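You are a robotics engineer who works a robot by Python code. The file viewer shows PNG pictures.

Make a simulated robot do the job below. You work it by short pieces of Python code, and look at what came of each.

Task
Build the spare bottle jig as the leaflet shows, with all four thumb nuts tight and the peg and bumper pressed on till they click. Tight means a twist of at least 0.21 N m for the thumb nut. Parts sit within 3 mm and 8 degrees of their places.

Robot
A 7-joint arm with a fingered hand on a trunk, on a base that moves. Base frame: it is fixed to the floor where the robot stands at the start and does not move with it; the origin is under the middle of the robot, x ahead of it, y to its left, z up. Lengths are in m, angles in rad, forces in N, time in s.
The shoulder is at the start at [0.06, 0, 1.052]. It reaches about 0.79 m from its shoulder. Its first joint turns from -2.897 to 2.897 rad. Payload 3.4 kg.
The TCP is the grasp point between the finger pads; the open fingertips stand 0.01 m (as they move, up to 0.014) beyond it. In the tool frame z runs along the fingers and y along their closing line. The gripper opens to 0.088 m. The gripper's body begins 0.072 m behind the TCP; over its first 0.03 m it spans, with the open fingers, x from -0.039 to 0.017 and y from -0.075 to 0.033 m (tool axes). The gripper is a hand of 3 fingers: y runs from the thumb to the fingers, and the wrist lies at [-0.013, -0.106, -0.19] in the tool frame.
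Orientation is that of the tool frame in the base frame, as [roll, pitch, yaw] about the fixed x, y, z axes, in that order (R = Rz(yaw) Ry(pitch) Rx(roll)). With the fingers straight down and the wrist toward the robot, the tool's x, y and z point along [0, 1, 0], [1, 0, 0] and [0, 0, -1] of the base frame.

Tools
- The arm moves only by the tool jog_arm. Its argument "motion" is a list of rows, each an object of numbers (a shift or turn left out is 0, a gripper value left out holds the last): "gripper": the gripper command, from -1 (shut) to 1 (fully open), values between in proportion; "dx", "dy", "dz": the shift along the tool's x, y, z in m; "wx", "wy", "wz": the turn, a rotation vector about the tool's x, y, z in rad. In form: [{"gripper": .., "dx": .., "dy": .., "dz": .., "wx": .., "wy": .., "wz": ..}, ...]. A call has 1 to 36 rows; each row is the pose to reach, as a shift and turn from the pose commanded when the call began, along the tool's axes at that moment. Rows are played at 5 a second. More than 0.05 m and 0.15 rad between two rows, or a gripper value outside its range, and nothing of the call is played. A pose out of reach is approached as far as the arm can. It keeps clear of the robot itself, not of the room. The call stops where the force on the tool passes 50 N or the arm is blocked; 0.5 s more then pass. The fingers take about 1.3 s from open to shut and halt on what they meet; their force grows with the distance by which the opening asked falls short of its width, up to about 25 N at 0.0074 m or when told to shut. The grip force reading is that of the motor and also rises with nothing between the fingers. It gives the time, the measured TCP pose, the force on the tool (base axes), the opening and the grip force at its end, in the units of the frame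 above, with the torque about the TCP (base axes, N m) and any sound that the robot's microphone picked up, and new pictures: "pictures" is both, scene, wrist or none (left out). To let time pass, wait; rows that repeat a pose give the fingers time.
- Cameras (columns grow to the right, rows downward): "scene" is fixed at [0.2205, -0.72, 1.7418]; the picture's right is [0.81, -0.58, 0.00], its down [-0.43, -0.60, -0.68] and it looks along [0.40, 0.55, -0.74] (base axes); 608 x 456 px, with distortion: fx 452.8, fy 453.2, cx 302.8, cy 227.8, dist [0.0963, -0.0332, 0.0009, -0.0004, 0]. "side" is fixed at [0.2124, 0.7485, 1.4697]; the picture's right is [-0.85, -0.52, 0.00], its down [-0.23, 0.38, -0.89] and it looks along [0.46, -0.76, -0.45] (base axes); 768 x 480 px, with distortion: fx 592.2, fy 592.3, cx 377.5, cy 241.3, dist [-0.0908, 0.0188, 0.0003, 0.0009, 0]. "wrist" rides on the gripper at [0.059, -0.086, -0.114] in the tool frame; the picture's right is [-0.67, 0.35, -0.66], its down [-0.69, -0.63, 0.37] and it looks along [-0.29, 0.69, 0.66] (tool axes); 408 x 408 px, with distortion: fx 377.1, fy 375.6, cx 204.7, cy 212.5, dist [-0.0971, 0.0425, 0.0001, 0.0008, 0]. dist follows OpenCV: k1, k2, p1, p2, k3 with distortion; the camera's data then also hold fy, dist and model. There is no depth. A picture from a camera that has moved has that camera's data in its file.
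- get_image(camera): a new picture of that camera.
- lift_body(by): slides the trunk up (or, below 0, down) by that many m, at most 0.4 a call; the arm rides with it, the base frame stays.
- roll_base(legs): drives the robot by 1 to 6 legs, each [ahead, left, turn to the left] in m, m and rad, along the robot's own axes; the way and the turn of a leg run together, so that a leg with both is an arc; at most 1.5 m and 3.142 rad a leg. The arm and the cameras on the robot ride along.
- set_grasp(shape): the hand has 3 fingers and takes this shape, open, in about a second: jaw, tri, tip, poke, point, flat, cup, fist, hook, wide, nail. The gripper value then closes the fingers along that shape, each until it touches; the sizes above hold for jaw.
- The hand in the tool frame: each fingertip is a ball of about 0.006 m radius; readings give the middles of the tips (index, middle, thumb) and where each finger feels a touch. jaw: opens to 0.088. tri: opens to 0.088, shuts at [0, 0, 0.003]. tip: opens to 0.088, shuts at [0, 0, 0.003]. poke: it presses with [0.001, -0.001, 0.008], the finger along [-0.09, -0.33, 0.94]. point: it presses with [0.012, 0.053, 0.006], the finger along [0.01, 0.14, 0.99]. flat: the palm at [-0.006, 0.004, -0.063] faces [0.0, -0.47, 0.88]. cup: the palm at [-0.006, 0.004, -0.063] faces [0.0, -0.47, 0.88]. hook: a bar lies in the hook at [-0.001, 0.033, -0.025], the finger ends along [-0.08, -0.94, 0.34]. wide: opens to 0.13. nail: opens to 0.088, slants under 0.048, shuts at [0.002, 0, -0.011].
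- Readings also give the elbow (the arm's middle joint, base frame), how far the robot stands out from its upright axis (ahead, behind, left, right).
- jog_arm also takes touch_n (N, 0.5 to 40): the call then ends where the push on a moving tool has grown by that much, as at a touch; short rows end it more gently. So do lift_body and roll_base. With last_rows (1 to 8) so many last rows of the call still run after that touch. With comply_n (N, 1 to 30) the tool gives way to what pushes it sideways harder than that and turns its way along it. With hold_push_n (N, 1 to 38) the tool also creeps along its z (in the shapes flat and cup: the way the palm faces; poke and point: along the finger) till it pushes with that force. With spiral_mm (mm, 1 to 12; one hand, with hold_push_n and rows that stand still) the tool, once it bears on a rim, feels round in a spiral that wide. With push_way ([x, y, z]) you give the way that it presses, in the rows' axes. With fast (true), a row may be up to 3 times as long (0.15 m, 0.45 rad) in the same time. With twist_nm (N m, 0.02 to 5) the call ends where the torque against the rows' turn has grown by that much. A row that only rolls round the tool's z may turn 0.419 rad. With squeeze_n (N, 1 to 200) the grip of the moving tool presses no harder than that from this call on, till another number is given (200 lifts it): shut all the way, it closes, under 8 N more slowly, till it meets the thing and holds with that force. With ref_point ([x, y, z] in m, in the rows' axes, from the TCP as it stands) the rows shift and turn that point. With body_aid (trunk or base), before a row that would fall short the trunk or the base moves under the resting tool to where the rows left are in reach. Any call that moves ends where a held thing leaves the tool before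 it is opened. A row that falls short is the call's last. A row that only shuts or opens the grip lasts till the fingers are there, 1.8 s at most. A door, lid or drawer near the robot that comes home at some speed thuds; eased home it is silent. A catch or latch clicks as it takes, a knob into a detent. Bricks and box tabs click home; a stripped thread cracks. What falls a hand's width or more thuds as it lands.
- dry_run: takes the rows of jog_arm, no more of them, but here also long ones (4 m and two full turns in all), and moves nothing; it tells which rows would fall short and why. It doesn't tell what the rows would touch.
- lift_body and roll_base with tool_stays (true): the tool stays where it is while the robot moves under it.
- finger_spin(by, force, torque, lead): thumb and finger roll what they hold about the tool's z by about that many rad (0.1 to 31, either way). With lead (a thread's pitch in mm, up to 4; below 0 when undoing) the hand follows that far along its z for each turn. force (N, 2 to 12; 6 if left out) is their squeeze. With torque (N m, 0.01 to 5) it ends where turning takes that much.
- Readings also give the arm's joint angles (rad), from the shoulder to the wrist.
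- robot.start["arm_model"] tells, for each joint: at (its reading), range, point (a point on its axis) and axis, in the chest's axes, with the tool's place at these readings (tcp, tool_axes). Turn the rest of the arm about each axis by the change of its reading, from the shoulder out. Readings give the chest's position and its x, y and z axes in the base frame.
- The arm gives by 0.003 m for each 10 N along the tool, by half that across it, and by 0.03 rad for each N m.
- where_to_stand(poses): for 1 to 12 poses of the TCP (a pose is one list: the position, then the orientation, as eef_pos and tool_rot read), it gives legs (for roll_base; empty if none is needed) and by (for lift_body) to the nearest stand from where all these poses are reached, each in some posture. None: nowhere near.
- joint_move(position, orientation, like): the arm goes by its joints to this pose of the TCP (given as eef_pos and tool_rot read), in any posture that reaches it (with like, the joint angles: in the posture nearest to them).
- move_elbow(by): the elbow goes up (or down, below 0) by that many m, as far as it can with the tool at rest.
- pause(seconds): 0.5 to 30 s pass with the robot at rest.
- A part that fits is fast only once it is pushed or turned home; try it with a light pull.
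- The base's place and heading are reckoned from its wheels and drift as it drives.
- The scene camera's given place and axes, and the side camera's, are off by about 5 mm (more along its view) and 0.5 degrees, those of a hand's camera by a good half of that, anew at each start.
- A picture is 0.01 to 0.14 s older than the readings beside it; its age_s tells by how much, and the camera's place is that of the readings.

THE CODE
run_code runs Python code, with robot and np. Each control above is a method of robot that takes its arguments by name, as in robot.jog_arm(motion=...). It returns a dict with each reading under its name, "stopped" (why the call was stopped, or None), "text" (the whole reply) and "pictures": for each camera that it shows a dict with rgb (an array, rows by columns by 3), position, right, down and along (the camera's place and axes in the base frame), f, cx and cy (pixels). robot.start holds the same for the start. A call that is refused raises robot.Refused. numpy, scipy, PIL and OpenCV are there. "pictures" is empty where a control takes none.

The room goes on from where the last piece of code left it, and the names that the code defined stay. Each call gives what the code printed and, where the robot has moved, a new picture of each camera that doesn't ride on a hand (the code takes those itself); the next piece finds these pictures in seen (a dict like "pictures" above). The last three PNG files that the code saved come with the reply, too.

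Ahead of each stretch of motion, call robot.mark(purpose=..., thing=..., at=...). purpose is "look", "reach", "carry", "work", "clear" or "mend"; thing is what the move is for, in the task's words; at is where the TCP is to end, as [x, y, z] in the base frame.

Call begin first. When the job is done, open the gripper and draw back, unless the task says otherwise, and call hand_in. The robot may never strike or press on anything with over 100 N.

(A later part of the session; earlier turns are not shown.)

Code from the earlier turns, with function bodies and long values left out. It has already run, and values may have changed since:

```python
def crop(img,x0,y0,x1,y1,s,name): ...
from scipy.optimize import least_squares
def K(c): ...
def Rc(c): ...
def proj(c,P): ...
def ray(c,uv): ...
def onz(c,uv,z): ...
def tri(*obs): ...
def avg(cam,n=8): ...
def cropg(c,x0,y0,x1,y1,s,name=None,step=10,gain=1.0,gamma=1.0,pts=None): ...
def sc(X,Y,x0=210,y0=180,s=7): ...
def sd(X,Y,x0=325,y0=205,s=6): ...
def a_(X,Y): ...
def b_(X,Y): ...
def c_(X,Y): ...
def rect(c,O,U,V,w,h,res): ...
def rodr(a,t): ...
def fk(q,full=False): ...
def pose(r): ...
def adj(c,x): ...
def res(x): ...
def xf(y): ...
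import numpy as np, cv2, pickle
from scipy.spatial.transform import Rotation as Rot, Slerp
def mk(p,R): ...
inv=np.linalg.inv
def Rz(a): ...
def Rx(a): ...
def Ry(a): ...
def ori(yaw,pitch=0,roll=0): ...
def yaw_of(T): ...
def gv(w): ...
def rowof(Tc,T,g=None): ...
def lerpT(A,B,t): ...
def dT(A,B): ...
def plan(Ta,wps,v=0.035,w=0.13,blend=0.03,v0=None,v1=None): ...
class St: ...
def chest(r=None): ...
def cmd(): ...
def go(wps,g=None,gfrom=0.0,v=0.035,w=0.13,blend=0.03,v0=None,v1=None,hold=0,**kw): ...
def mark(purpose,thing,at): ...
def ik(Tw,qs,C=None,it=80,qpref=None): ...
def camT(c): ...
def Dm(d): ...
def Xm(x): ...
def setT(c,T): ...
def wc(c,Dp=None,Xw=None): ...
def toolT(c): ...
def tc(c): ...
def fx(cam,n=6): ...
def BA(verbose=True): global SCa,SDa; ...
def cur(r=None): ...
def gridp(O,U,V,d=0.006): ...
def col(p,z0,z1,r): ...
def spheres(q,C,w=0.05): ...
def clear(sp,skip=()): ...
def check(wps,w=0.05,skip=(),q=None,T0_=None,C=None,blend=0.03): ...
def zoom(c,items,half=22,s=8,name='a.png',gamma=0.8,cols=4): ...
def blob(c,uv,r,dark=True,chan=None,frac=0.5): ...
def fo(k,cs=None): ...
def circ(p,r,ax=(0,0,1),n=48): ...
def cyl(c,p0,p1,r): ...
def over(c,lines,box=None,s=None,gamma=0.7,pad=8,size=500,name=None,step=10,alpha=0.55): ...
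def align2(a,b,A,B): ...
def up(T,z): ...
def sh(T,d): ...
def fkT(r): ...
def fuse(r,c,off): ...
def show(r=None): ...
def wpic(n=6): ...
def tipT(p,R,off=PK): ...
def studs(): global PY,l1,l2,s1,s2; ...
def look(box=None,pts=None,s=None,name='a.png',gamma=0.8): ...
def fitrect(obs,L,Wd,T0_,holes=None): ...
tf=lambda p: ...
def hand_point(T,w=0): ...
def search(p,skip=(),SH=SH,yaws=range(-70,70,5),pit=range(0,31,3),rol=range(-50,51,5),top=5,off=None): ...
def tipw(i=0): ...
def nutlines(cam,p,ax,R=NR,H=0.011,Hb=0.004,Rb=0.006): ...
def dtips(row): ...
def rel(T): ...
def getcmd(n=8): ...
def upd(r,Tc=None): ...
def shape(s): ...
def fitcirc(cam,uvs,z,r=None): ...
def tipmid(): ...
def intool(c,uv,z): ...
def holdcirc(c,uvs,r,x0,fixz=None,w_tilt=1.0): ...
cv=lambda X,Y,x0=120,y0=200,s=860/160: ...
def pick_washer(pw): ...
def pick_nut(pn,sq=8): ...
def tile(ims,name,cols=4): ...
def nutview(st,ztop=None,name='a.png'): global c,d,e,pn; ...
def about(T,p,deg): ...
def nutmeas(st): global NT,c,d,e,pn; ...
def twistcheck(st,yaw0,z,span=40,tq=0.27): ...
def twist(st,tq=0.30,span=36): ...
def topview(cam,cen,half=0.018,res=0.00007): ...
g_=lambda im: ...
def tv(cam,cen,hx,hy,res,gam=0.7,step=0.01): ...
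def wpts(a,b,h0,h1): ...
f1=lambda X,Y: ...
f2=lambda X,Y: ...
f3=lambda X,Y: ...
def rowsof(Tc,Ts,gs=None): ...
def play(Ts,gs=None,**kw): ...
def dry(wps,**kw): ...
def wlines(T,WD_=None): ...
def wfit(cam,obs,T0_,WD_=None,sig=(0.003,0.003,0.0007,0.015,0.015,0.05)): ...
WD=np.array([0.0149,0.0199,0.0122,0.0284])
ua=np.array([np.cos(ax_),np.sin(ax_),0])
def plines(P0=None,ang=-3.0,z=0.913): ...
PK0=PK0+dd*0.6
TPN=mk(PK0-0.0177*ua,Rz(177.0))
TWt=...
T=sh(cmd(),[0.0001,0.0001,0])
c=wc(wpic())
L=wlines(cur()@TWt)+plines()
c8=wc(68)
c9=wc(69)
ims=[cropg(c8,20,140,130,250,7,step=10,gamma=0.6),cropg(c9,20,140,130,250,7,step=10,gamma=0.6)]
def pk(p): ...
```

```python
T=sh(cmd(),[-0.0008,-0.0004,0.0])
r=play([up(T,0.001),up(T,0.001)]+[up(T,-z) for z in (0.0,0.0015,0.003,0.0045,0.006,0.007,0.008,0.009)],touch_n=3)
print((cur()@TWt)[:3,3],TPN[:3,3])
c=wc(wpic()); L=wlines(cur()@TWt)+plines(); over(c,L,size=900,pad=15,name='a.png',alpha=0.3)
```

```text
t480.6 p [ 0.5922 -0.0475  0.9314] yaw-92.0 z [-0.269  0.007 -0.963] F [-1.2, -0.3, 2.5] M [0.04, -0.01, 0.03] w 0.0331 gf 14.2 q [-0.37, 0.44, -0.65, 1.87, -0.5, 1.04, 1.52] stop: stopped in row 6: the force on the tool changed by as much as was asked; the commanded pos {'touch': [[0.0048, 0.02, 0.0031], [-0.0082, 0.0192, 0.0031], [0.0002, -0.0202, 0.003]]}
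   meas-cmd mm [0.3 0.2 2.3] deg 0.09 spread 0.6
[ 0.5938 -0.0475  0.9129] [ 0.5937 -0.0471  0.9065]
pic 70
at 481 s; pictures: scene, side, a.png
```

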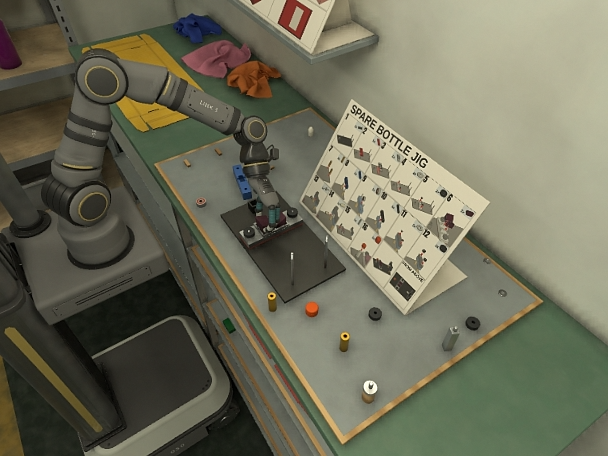

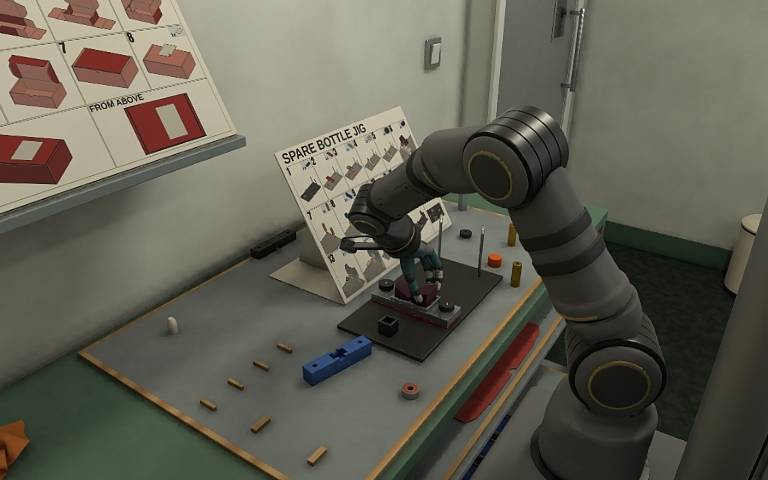

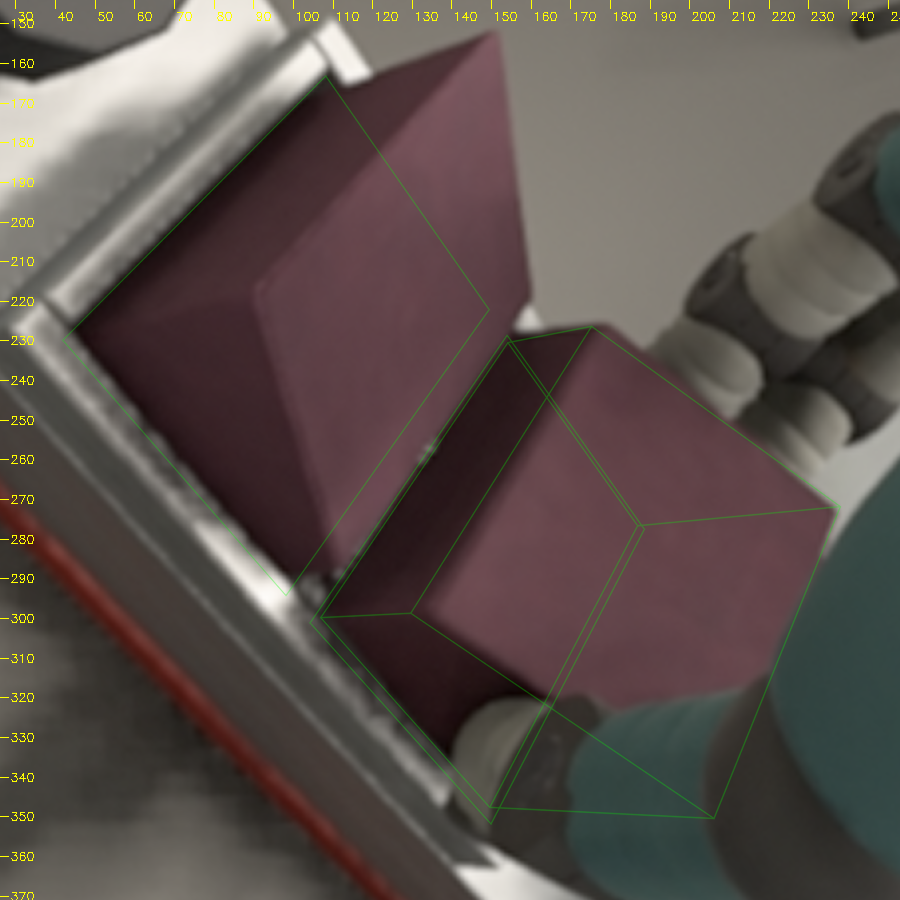

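```python
T0_=cmd(); T=sh(T0_,[0.0,-0.0011,0.0])
r=play([up(T0_,0.0025),up(T,0.003),up(T,0.0025)]+[up(T,-z) for z in (-0.001,0.0005,0.002,0.0035,0.005,0.006,0.007,0.008)],touch_n=4)
print((cur()@TWt)[:3,3],TPN[:3,3])
c=wc(wpic()); L=wlines(cur()@TWt)+plines(); over(c,L,size=900,pad=15,name='a.png',alpha=0.3)
```

```text
t482.6 p [ 0.5921 -0.0484  0.9306] yaw-92.0 z [-0.268  0.008 -0.963] F [-1.3, -0.8, 2.1] M [-0.04, -0.01, 0.01] w 0.0331 gf 13.7 q [-0.36, 0.45, -0.65, 1.87, -0.5, 1.03, 1.52] stop: stopped in row 7: the force on the tool changed by as much as was asked; the commanded pos {'touch': [[0.0049, 0.0208, 0.0023], [-0.009, 0.02, 0.0043], [-0.0002, -0.0196, 0.0034]]}
   meas-cmd mm [0.5 0.2 0.9] deg 0.14 spread 0.6
[ 0.5937 -0.0484  0.912 ] [ 0.5937 -0.0471  0.9065]
pic 71
at 483 s; pictures: scene, side, a.png
```

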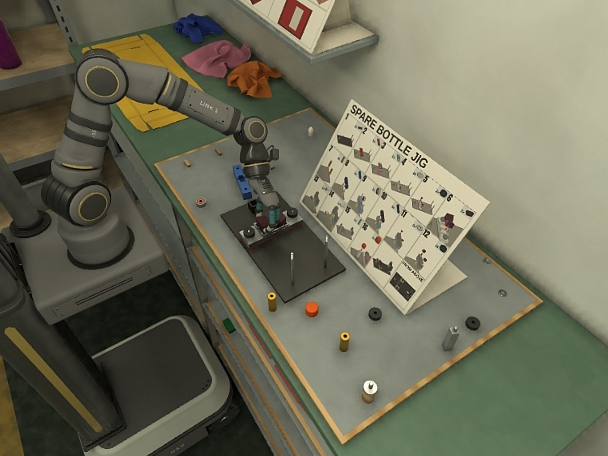

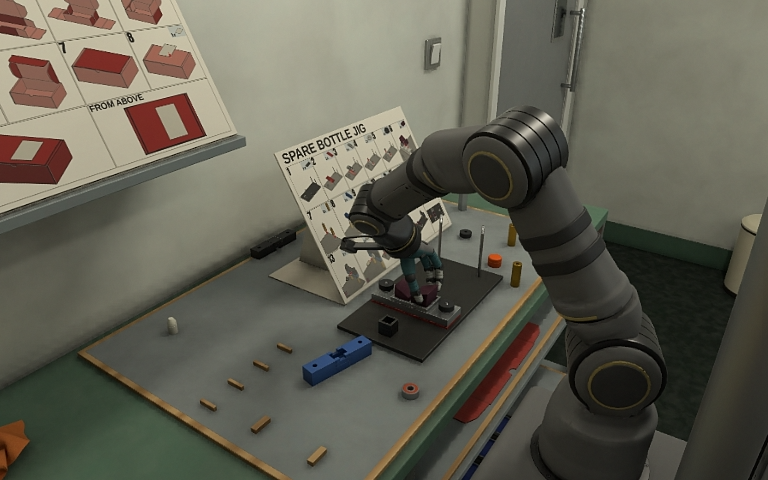

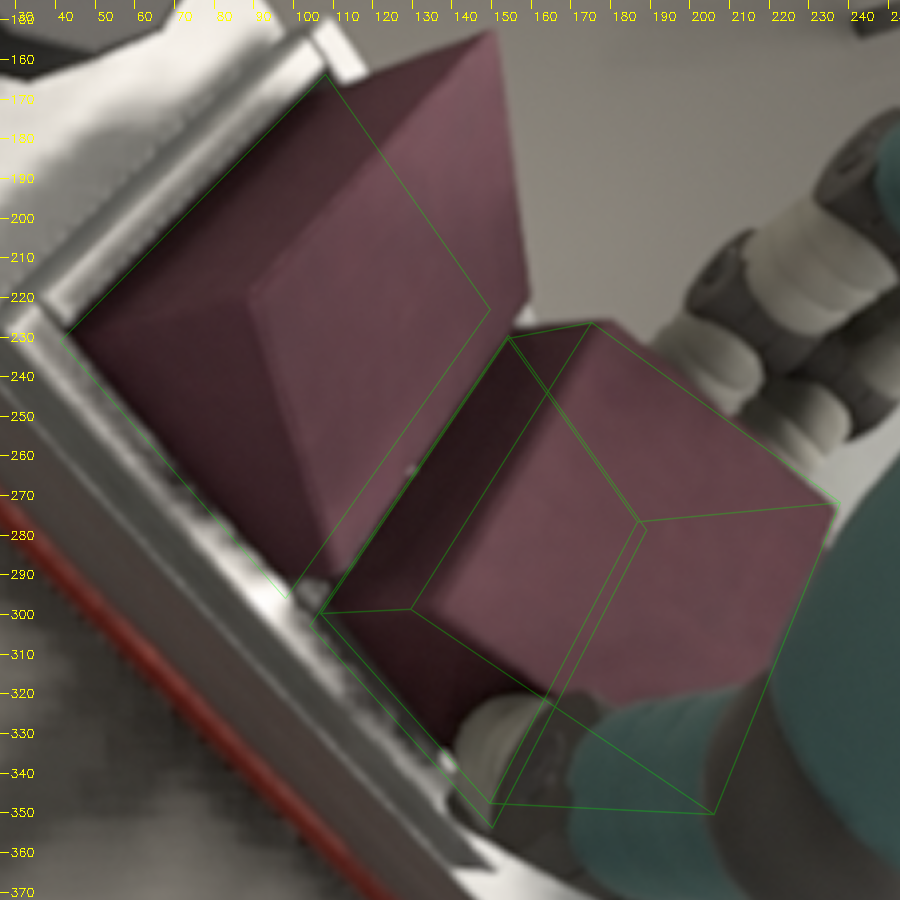

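```python
c=wc(71); cs=fx('scene'); cd_=fx('side')
tile([cropg(c,90,210,250,350,7,step=10,gamma=0.55)],'a.png')
tile([cropg(cs,245,205,295,245,15,step=5,gamma=0.7),cropg(cd_,395,275,445,315,15,step=5,gamma=0.6)],'b.png')
```

```text
at 483 s; pictures: a.png, b.png
```

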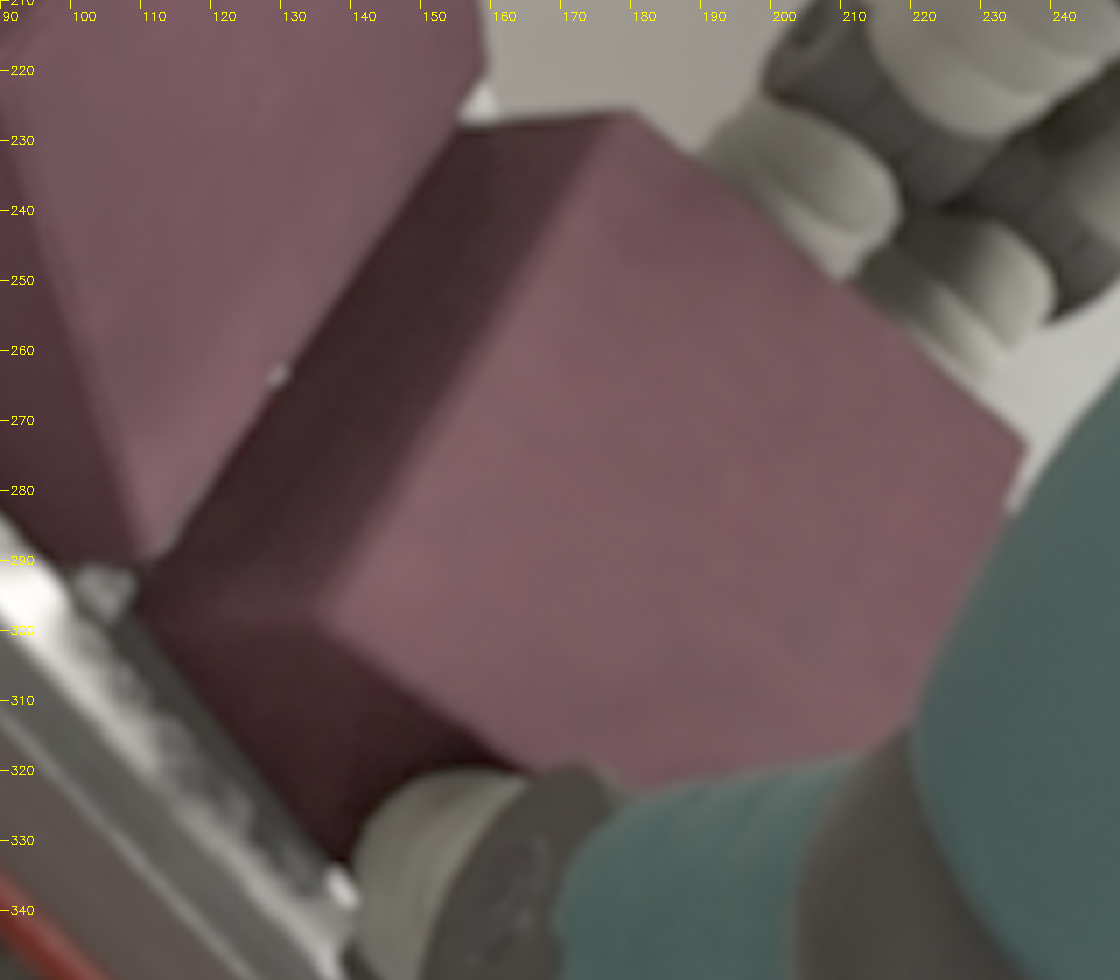

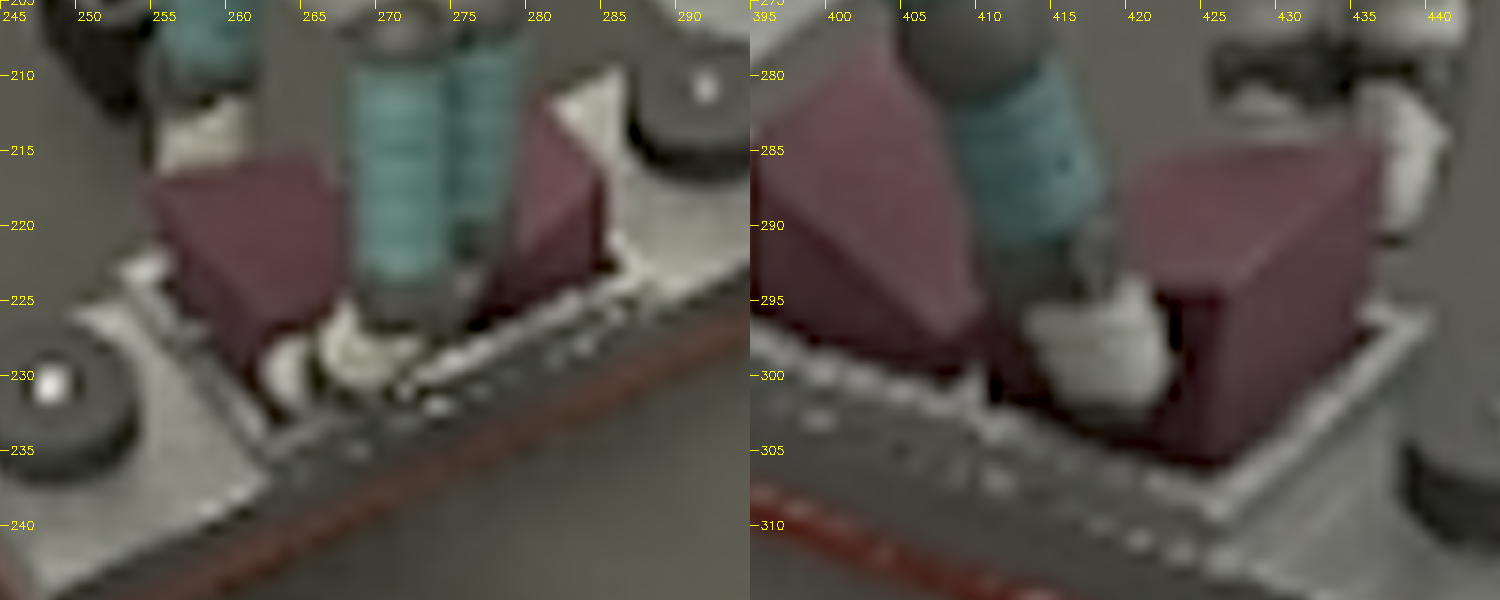

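```python
ct=tc(71)
# rotate about the grip point as prior
best=None
Tgp=mk([-0.001,0,0.003],np.eye(3))
P=wpts(*WD)
obs=[('lo_a',(179.8,225.2),0.6),('blb',(108.3,297.3),0.8),('lo_b',(134.5,298.5),0.9),('hi_a',(237.2,273.7),0.6),('bla',(154.5,228),1.5)]
def f(x):
    T=Tgp@Xm(x)@inv(Tgp)@TWt
    return np.concatenate([(proj(ct,(T@np.r_[P[k],1])[:3])[0]-uv)/sg for k,uv,sg in obs]+[x/np.array([0.0007,0.0007,0.0007,0.01,0.2,0.02])])
s=least_squares(f,np.zeros(6),x_scale=0.001); print(f(s.x).round(1),s.x.round(4))
TWt2=Tgp@Xm(s.x)@inv(Tgp)@TWt
Tw=cur()@TWt2
for k in('bla','blb','bha','bhb'):
    p=(Tw@np.r_[P[k],1])[:3]; print(k,pk(p).round(1),p[2].round(4))
for nm,uv in(('far-y',(108.8,162.7)),('far+y',(44,228.7))): print(nm,pk(onz(c,uv,0.913).ravel()).round(1))
tile([over(cs,wlines(Tw),size=600,pad=8,alpha=0.4),over(cd_,wlines(Tw),size=600,pad=8,alpha=0.4,gamma=0.6)],'a.png')
```

```text
[-1.1 -0.1  0.8 -0.1 -0.3 -0.  -0.   0.5  1.1 -0.7 -0.4 -0.  -0.5 -0.1  0.6 -0.2] [-0.0003 -0.     -0.0003 -0.001   0.1137 -0.0042]
bla [ -1.1 -21.1] 0.9146
blb [-1.3 18.7] 0.9147
bha [-30.7 -21.2] 0.9112
bhb [-30.9  18.6] 0.9112
far-y [ 33.5 -21.4]
far+y [33.3 19.4]
at 483 s; pictures: a.png
```

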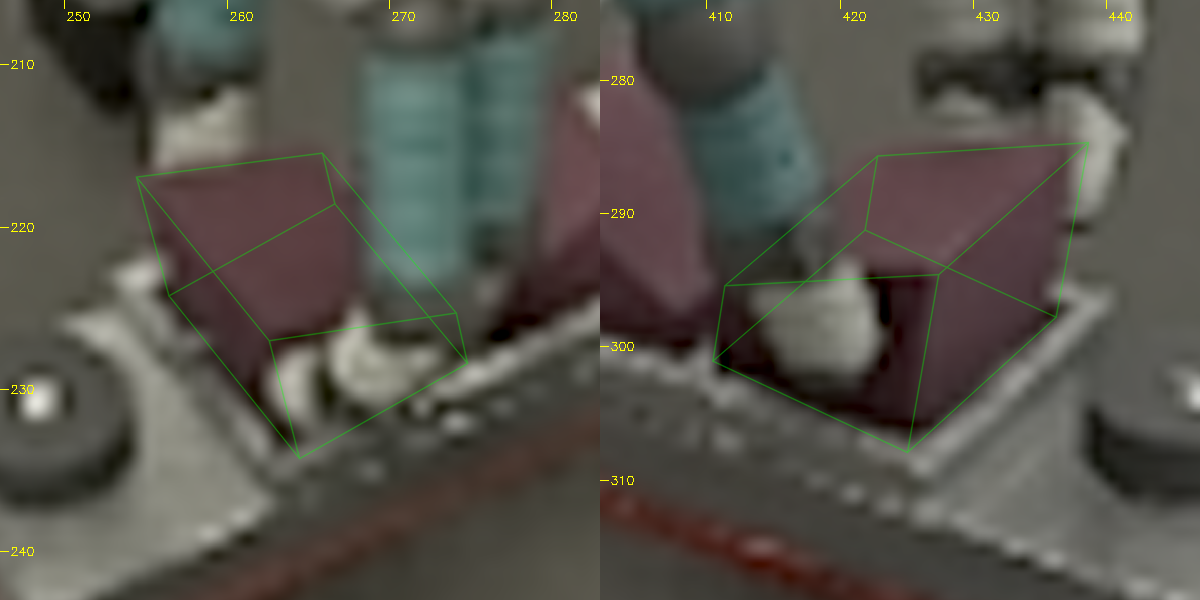

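```python
TWt=TWt2
Tt=sh(TPN,-0.0005*ua+np.array([0,-0.0010,0]))
Tp=sh(Tt@inv(TWt),[-0.0004,-0.0002,-0.0007])
T0_=cmd()
Ts=[sh(T0_,[-0.001,0,0.001]),up(lerpT(T0_,up(Tp,0.0065),0.55),0.0008),up(Tp,0.0072),up(Tp,0.0068)]+[up(Tp,z) for z in (0.0055,0.004,0.0025,0.0012,0,-0.001,-0.002)]
r=play(Ts,touch_n=4)
print((cur()@TWt)[:3,3],TPN[:3,3])
c=wc(wpic()); L=wlines(cur()@TWt)+plines(); over(c,L,size=900,pad=15,name='a.png',alpha=0.3)
```

```text
t484.7 p [ 0.5919 -0.0485  0.9306] yaw-92.4 z [-0.373  0.011 -0.928] F [-0.6, 0.0, 4.1] M [0.01, -0.05, -0.02] w 0.0337 gf 14.0 q [-0.33, 0.53, -0.62, 1.77, -0.47, 1.14, 1.44] stop: stopped in row 8: the force on the tool changed by as much as was asked; the commanded pos {'touch': [[0.0052, 0.0195, 0.0029], [-0.0092, 0.018, 0.0026], [0.0003, -0.0193, 0.0031]]}
   meas-cmd mm [ 0.1 -0.6  1.6] deg 0.22 spread 0.6
[ 0.5932 -0.0485  0.9127] [ 0.5937 -0.0471  0.9065]
pic 72
at 485 s; pictures: scene, side, a.png
```

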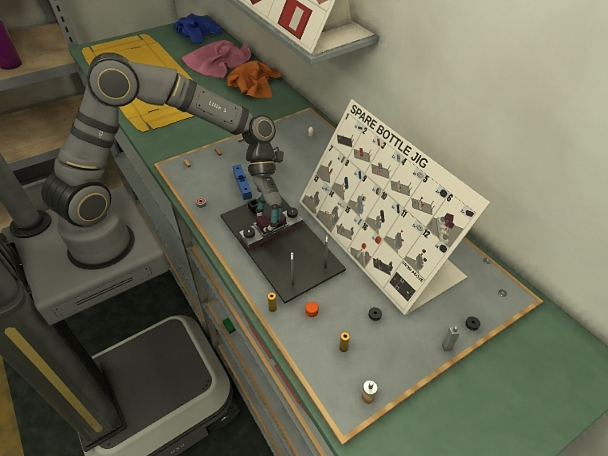

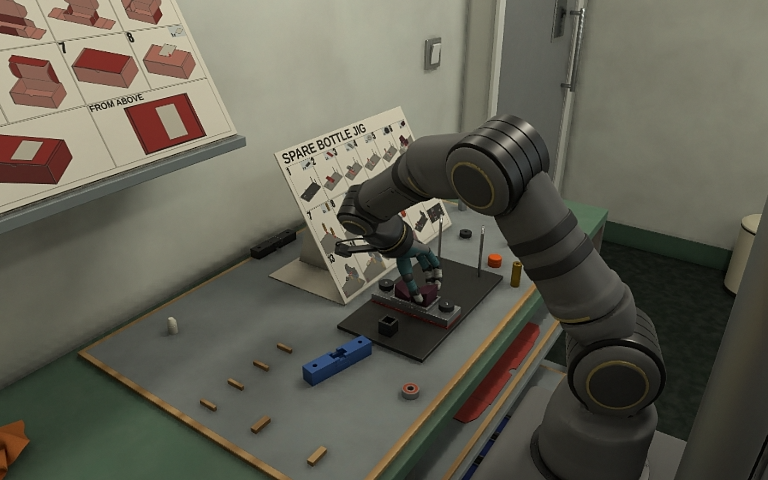

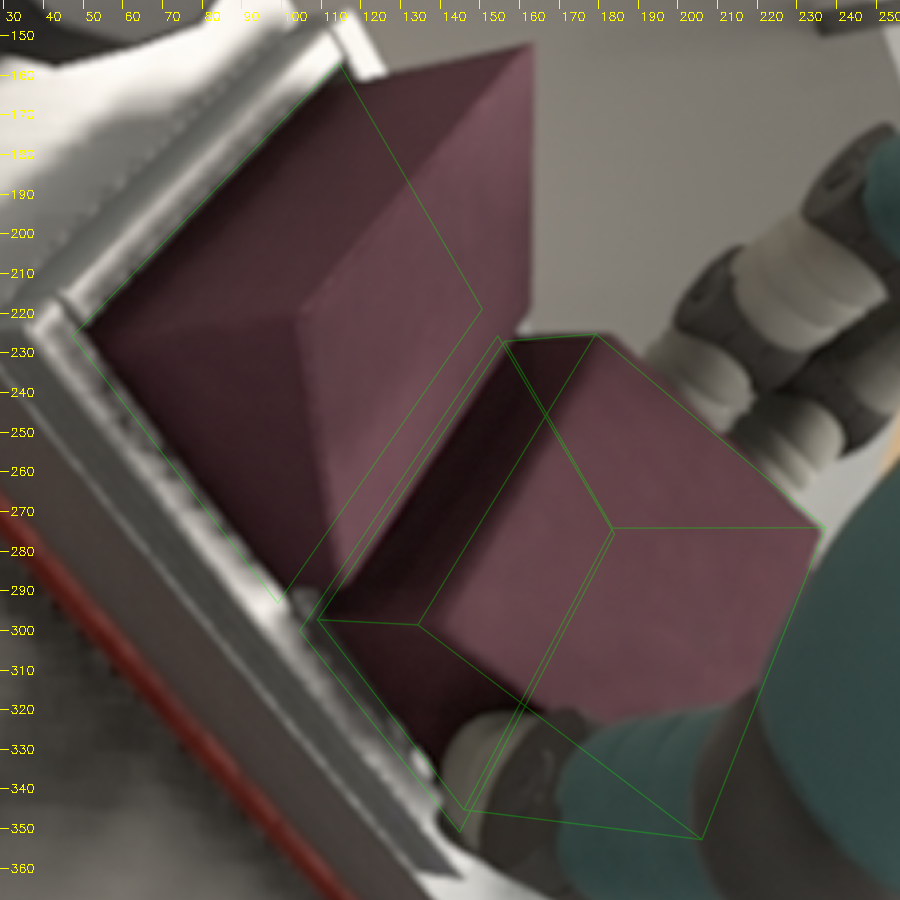

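```python
cs=fx('scene',12); cd_=fx('side',12)
ct=tc(72)
obs=[('lo_a',(183.0,225.0),0.6),('blb',(110.0,297.0),0.8),('lo_b',(138,299.7),0.9),('hi_a',(237.0,275.0),0.6)]
s=least_squares(f,np.zeros(6),x_scale=0.001); print(f(s.x).round(1),s.x.round(4))
TWt2=Tgp@Xm(s.x)@inv(Tgp)@TWt
Tw=cur()@TWt2
for k in('bla','blb','bha','bhb'):
    p=(Tw@np.r_[P[k],1])[:3]; print(k,pk(p).round(1),p[2].round(4))
tile([cropg(cs,245,205,295,245,15,step=5,gamma=0.7),cropg(cd_,395,275,445,315,15,step=5,gamma=0.6),over(cs,wlines(Tw)+plines(),box=(245,205,295,245),s=15,alpha=0.4),over(cd_,wlines(Tw)+plines(),box=(395,275,445,315),s=15,alpha=0.4,gamma=0.6)],'a.png',2)
tile([cropg(c,90,210,250,350,7,step=10,gamma=0.5)],'b.png')
```

```text
[-1.1 -0.3  1.2 -0.5 -0.1 -0.  -0.   0.7 -0.4 -0.3 -0.6 -0.7  0.4 -0.4] [-0.0003 -0.0002 -0.0004 -0.0066  0.0748 -0.0079]
bla [ -2.1 -21.1] 0.9148
blb [-2.3 18.7] 0.9145
bha [-31.8 -21.3] 0.9124
bhb [-32.   18.5] 0.9122
at 485 s; pictures: a.png, b.png
```

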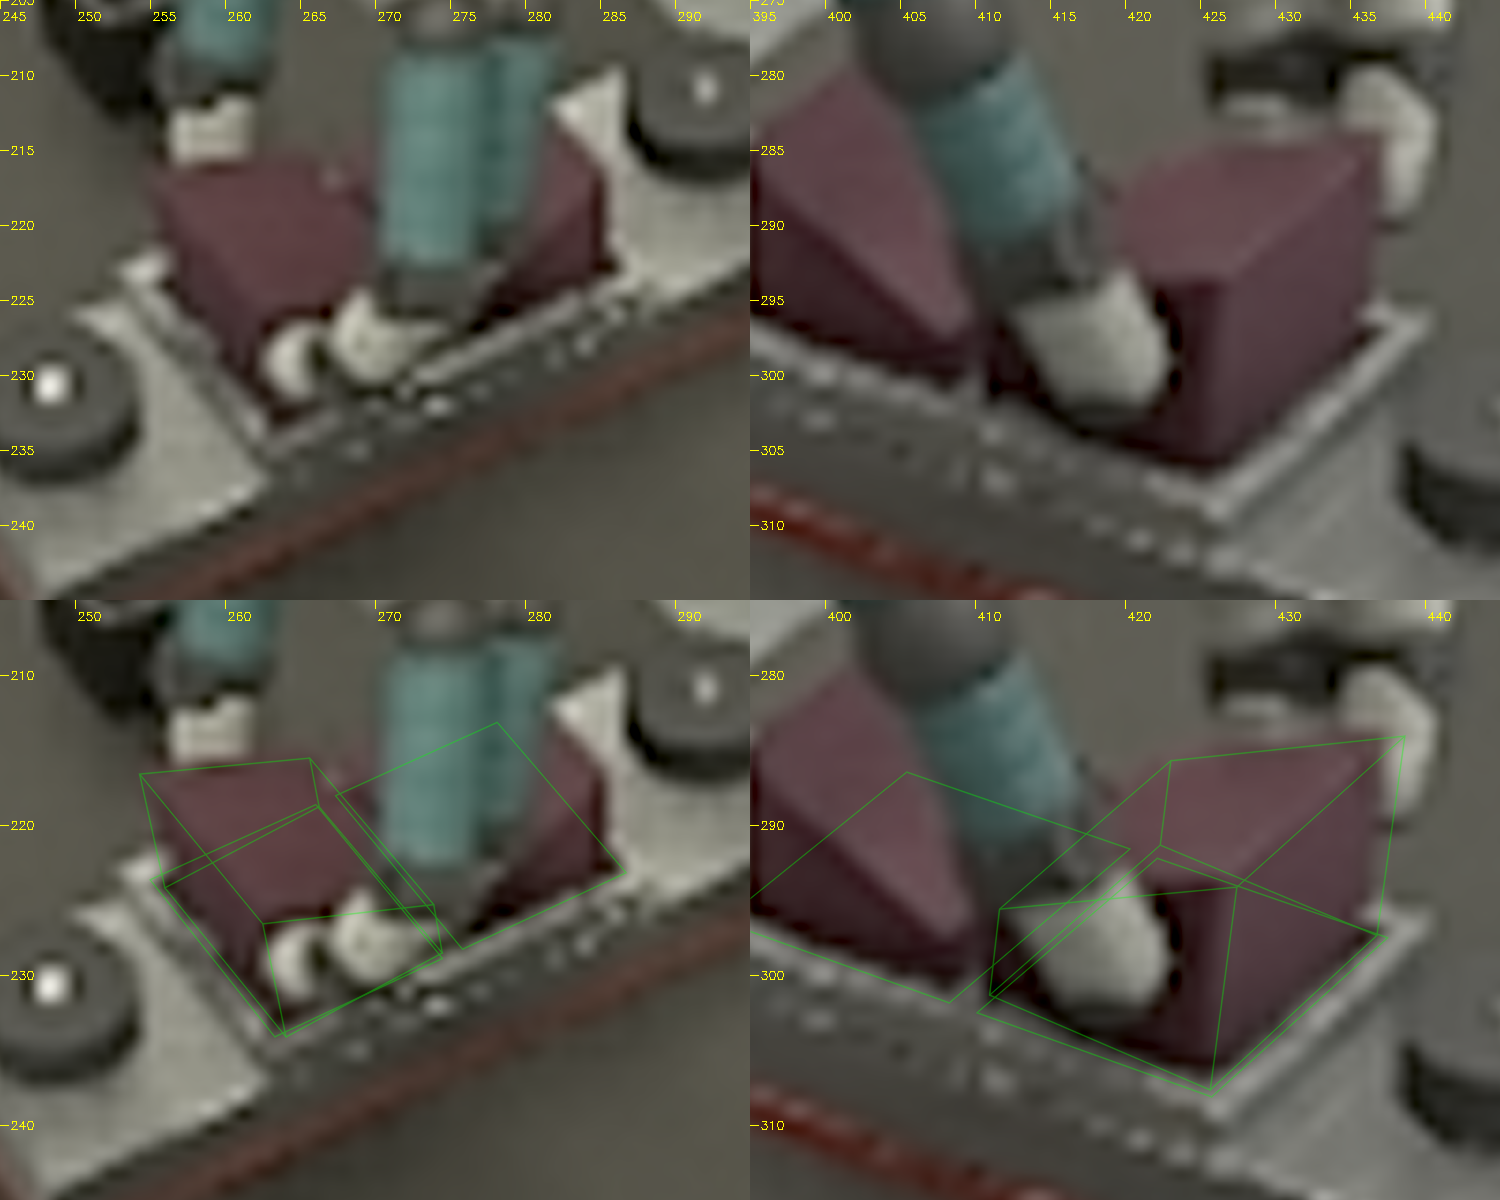

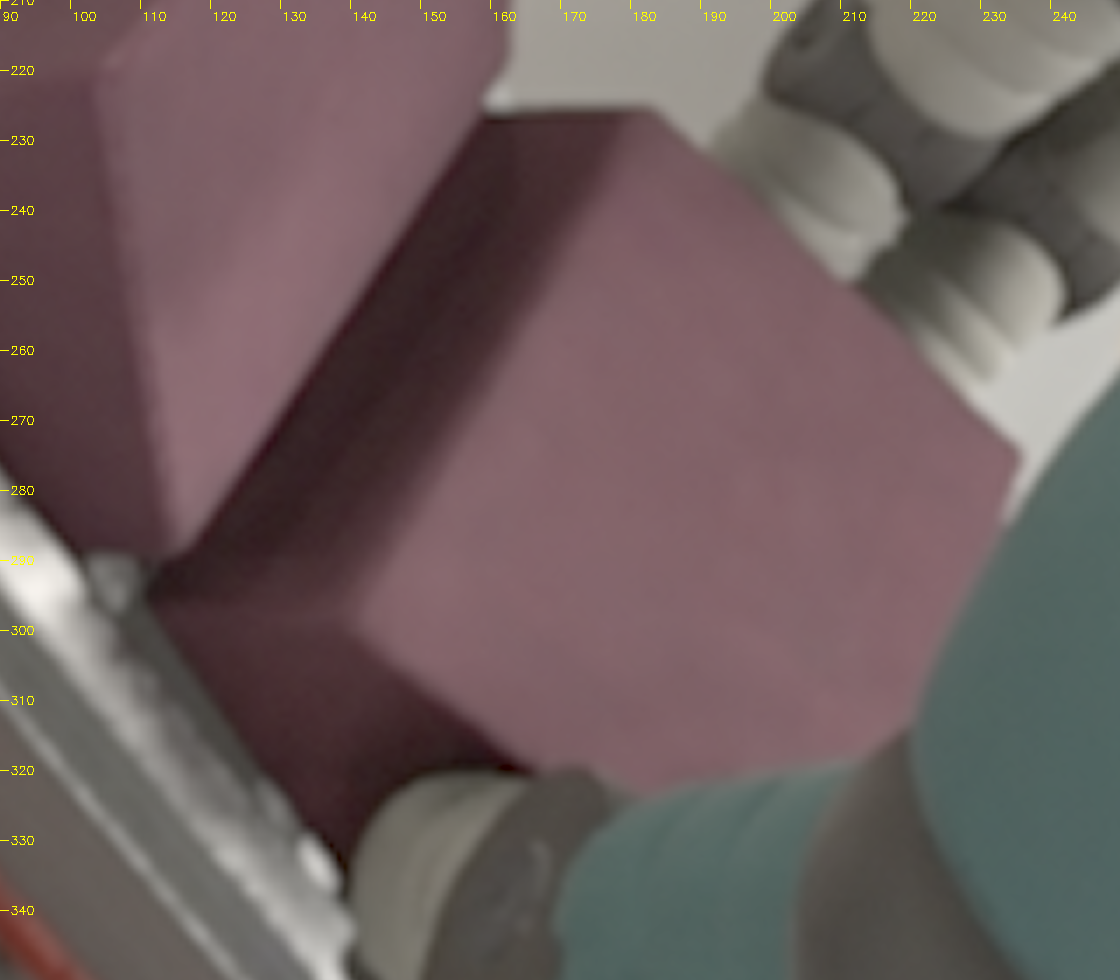

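```python
T0_=cmd(); T=sh(T0_,[-0.0021,0.0004,0])
r=play([up(T0_,0.0022),up(T,0.0028),up(T,0.0026),up(T,0.002)]+[up(T,-z) for z in (-0.0008,0.0006,0.002,0.0035,0.005,0.006,0.007)],touch_n=4)
print((cur()@TWt2)[:3,3],TPN[:3,3])
c=wc(wpic()); L=wlines(cur()@TWt2)+plines(); over(c,L,size=900,pad=15,name='a.png',alpha=0.3)
```

```text
t486.8 p [ 0.5911 -0.0481  0.9307] yaw-92.4 z [-0.376  0.011 -0.927] F [0.3, 0.7, 1.9] M [0.06, 0.04, -0.04] w 0.0341 gf 13.7 q [-0.33, 0.52, -0.62, 1.78, -0.47, 1.14, 1.44] stop: stopped in row 8: the force on the tool changed by as much as was asked; the commanded pos {'touch': [[0.004, 0.0196, 0.0029], [-0.0101, 0.0183, 0.0032], [0.0002, -0.0201, 0.0022]]}
   meas-cmd mm [1.8 0.1 1. ] deg 0.25 spread 1.1
[ 0.5934 -0.0479  0.9136] [ 0.5937 -0.0471  0.9065]
pic 73
at 487 s; pictures: scene, side, a.png
```

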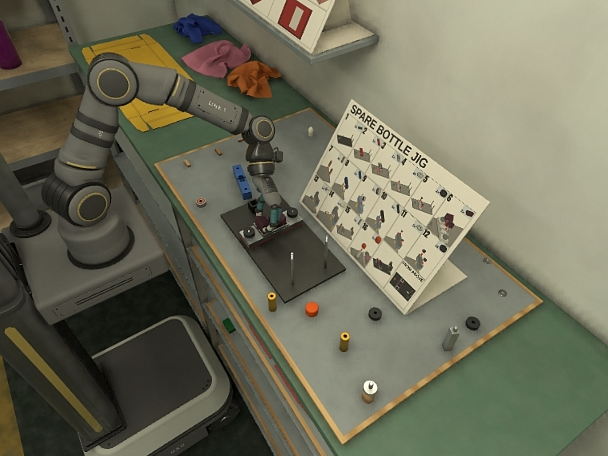

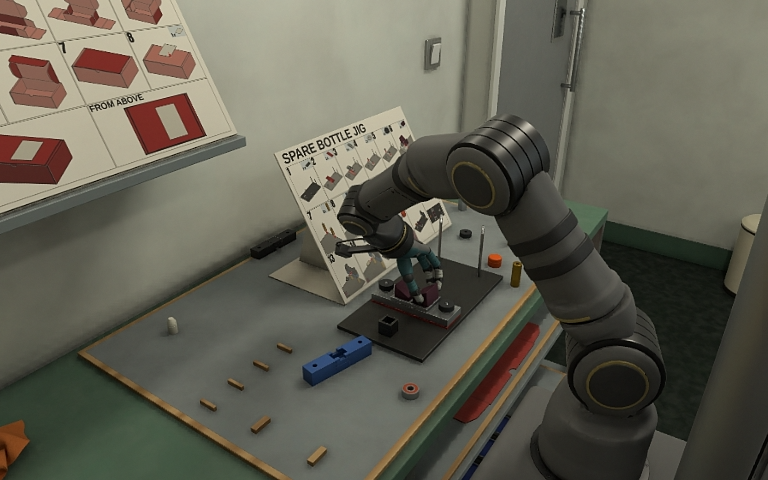

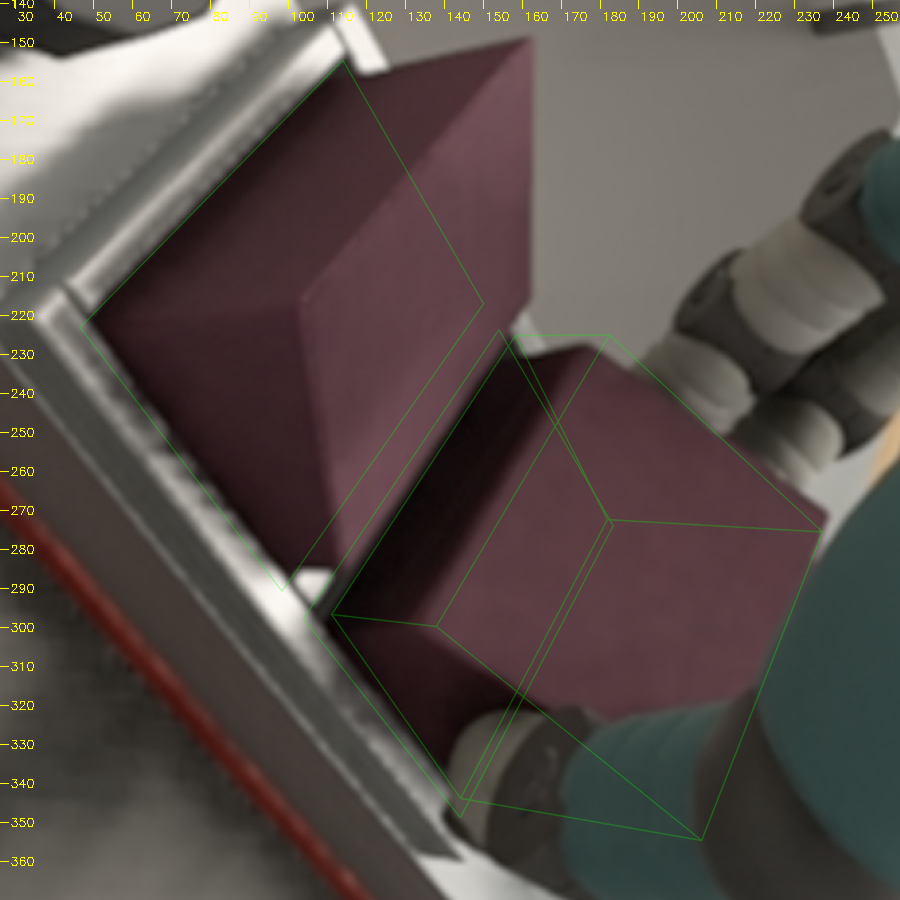

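```python
cs=fx('scene',12); cd_=fx('side',12)
ct=tc(73); TWt=TWt2
obs=[('lo_a',(177.0,227.3),0.6),('lo_b',(133.5,299.0),0.9),('hi_a',(239.0,270.8),0.6)]
s=least_squares(f,np.zeros(6),x_scale=0.001); print(f(s.x).round(1),s.x.round(4))
TWt2=Tgp@Xm(s.x)@inv(Tgp)@TWt
Tw=cur()@TWt2
for k in('bla','blb','bha','bhb'):
    p=(Tw@np.r_[P[k],1])[:3]; print(k,pk(p).round(1),p[2].round(4))
tile([cropg(cs,245,205,295,245,15,step=5,gamma=0.7),cropg(cd_,395,275,445,315,15,step=5,gamma=0.6),over(cs,wlines(Tw)+plines(),box=(245,205,295,245),s=15,alpha=0.4),over(cd_,wlines(Tw)+plines(),box=(395,275,445,315),s=15,alpha=0.4,gamma=0.6)],'a.png',2)
tile([cropg(c,90,210,250,370,6,step=10,gamma=0.5)],'b.png')
```

```text
[-0.3 -1.5 -0.6  0.9  0.7  0.8 -0.5  0.9  0.6  0.9 -0.9 -0.2] [-0.0004  0.0006  0.0004  0.0094 -0.1774 -0.0032]
bla [ -6.1 -21.2] 0.9112
blb [-6.3 18.6] 0.9114
bha [-35.7 -21.4] 0.9142
bhb [-36.   18.4] 0.9144
at 487 s; pictures: a.png, b.png
```

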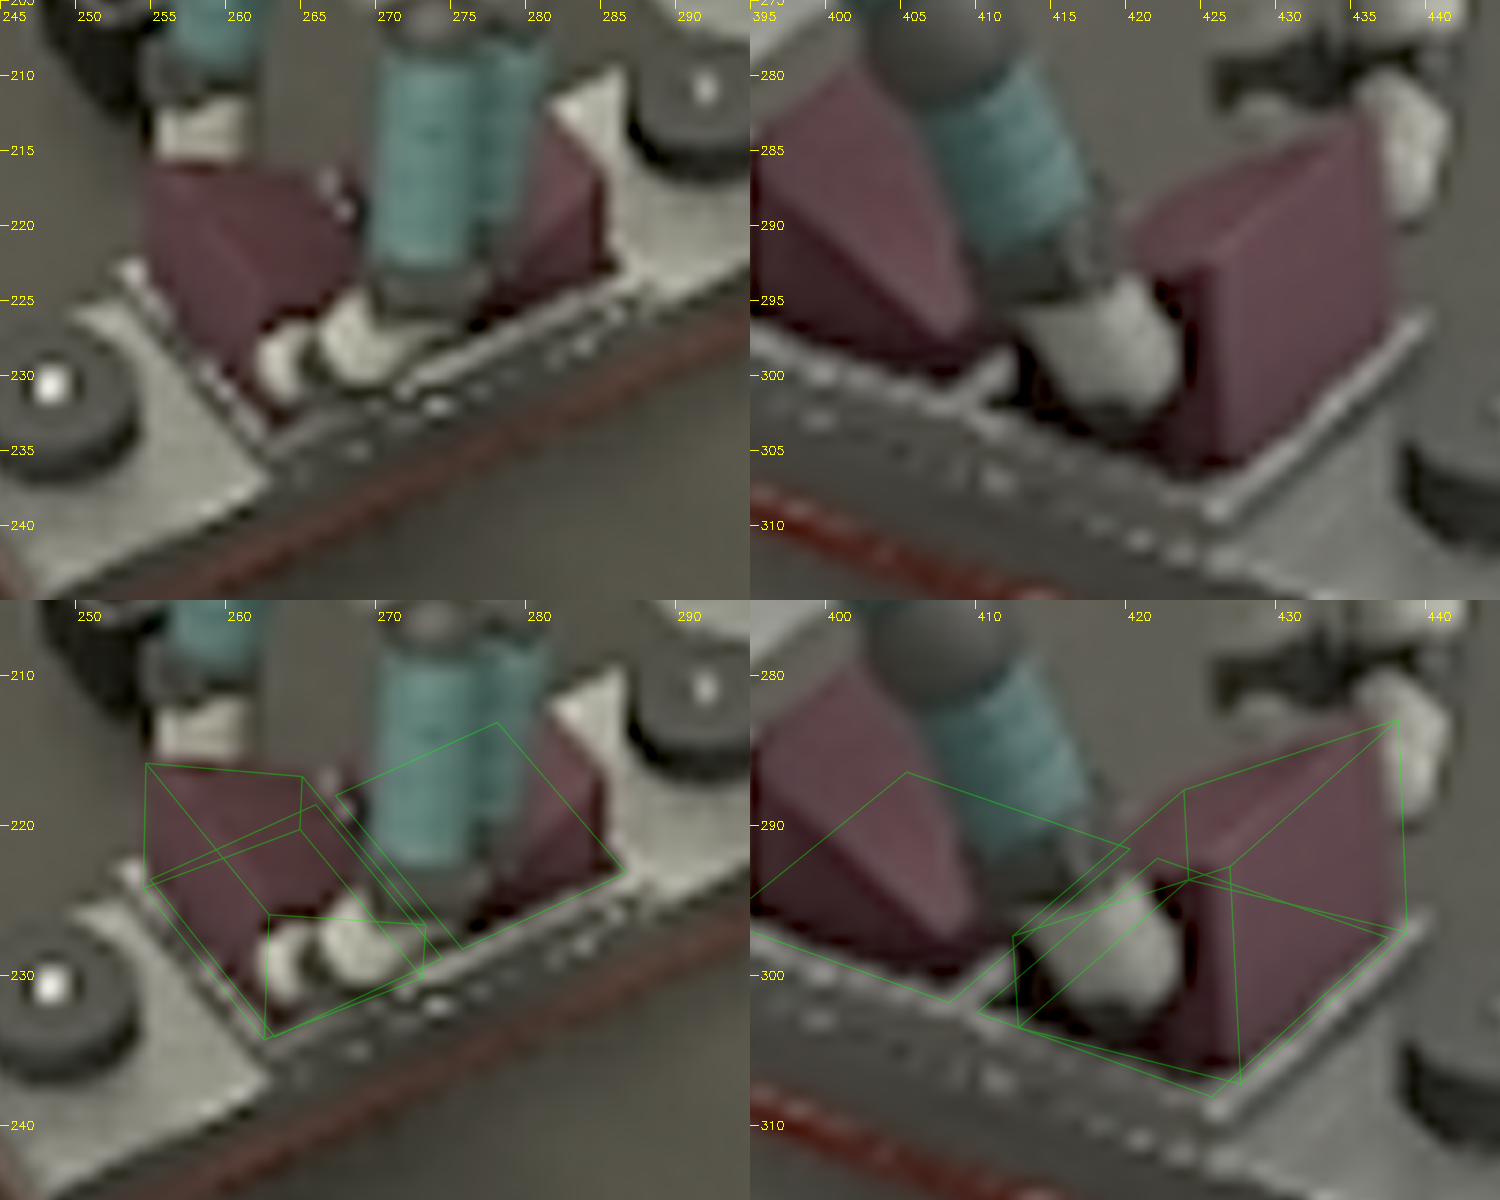

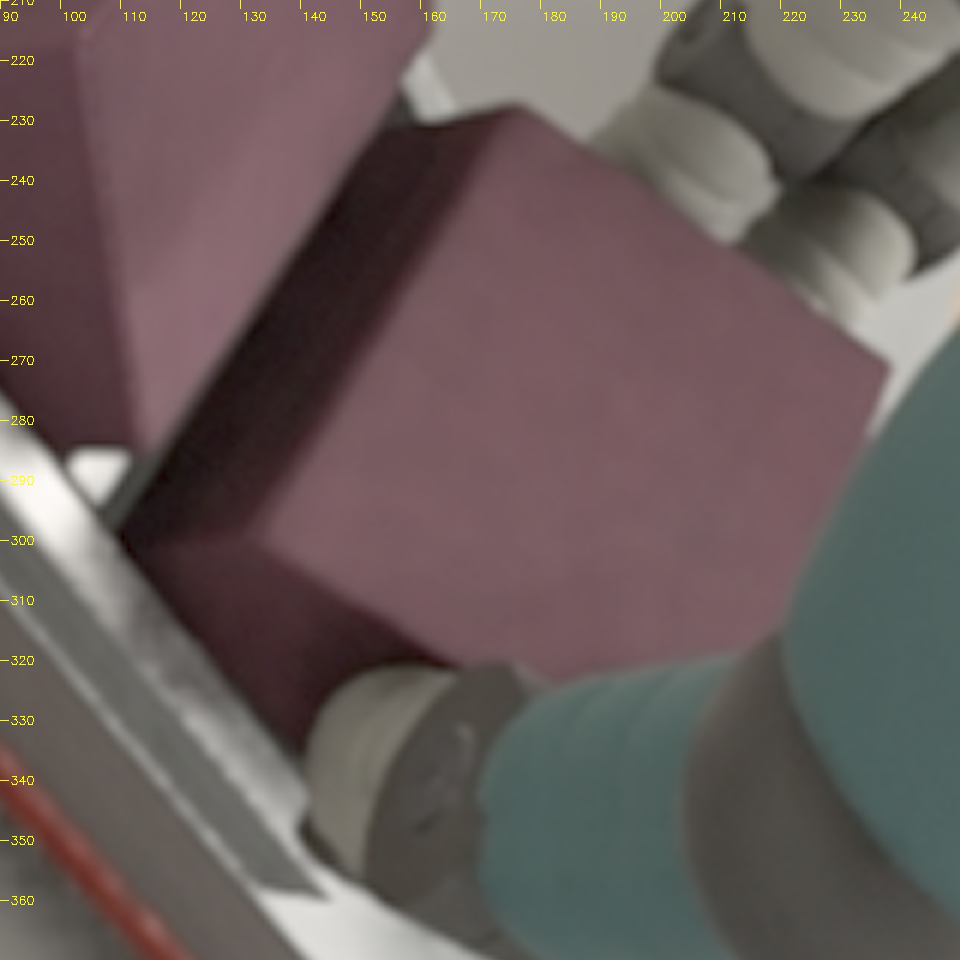

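```python
T0_=cmd(); T=sh(T0_,[0.0021,-0.0003,0])
pb=Tw[:3,3]+[0.003,0,0]
def tilt(T,p,deg,ax): return mk(p,Rot.from_rotvec(np.radians(deg)*np.array(ax)).as_matrix())@mk(-np.array(p),np.eye(3))@T
uy=np.array([-ua[1],ua[0],0])
Ts=[up(T0_,0.0018),up(T,0.0022),up(T,0.002),up(T,0.0008),up(T,-0.0005)]+[up(tilt(T,pb,-a,uy),-z) for a,z in((1.5,0.0016),(3,0.0027),(4.5,0.0038),(5.5,0.005),(5.5,0.006),(5.5,0.007),(5.5,0.008))]
print((Ts[-1]@TWt2).round(3))
r=play(Ts,touch_n=4)
print((cur()@TWt2)[:3,3],TPN[:3,3])
c=wc(wpic()); L=wlines(cur()@TWt2)+plines(); over(c,L,size=900,pad=15,name='a.png',alpha=0.3)
```

```text
[[-0.999 -0.043  0.006  0.591]
 [ 0.043 -0.999 -0.006 -0.049]
 [ 0.006 -0.005  1.     0.904]
 [ 0.     0.     0.     1.   ]]
t489.0 p [ 0.5924 -0.0484  0.9302] yaw-92.4 z [-0.339  0.012 -0.941] F [-1.4, 0.3, 2.2] M [-0.01, 0.03, 0.01] w 0.0337 gf 14.2 q [-0.34, 0.5, -0.63, 1.8, -0.48, 1.11, 1.46] stop: stopped in row 8: the force on the tool changed by as much as was asked; the commanded pos {'touch': [[0.0044, 0.019, 0.0026], [-0.01, 0.0195, 0.0025], [0.0004, -0.0207, 0.003]]}
   meas-cmd mm [ 1.1 -0.4  1.4] deg 0.77 spread 0.7
[ 0.5922 -0.0485  0.9123] [ 0.5937 -0.0471  0.9065]
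pic 74
at 489 s; pictures: scene, side, a.png
```

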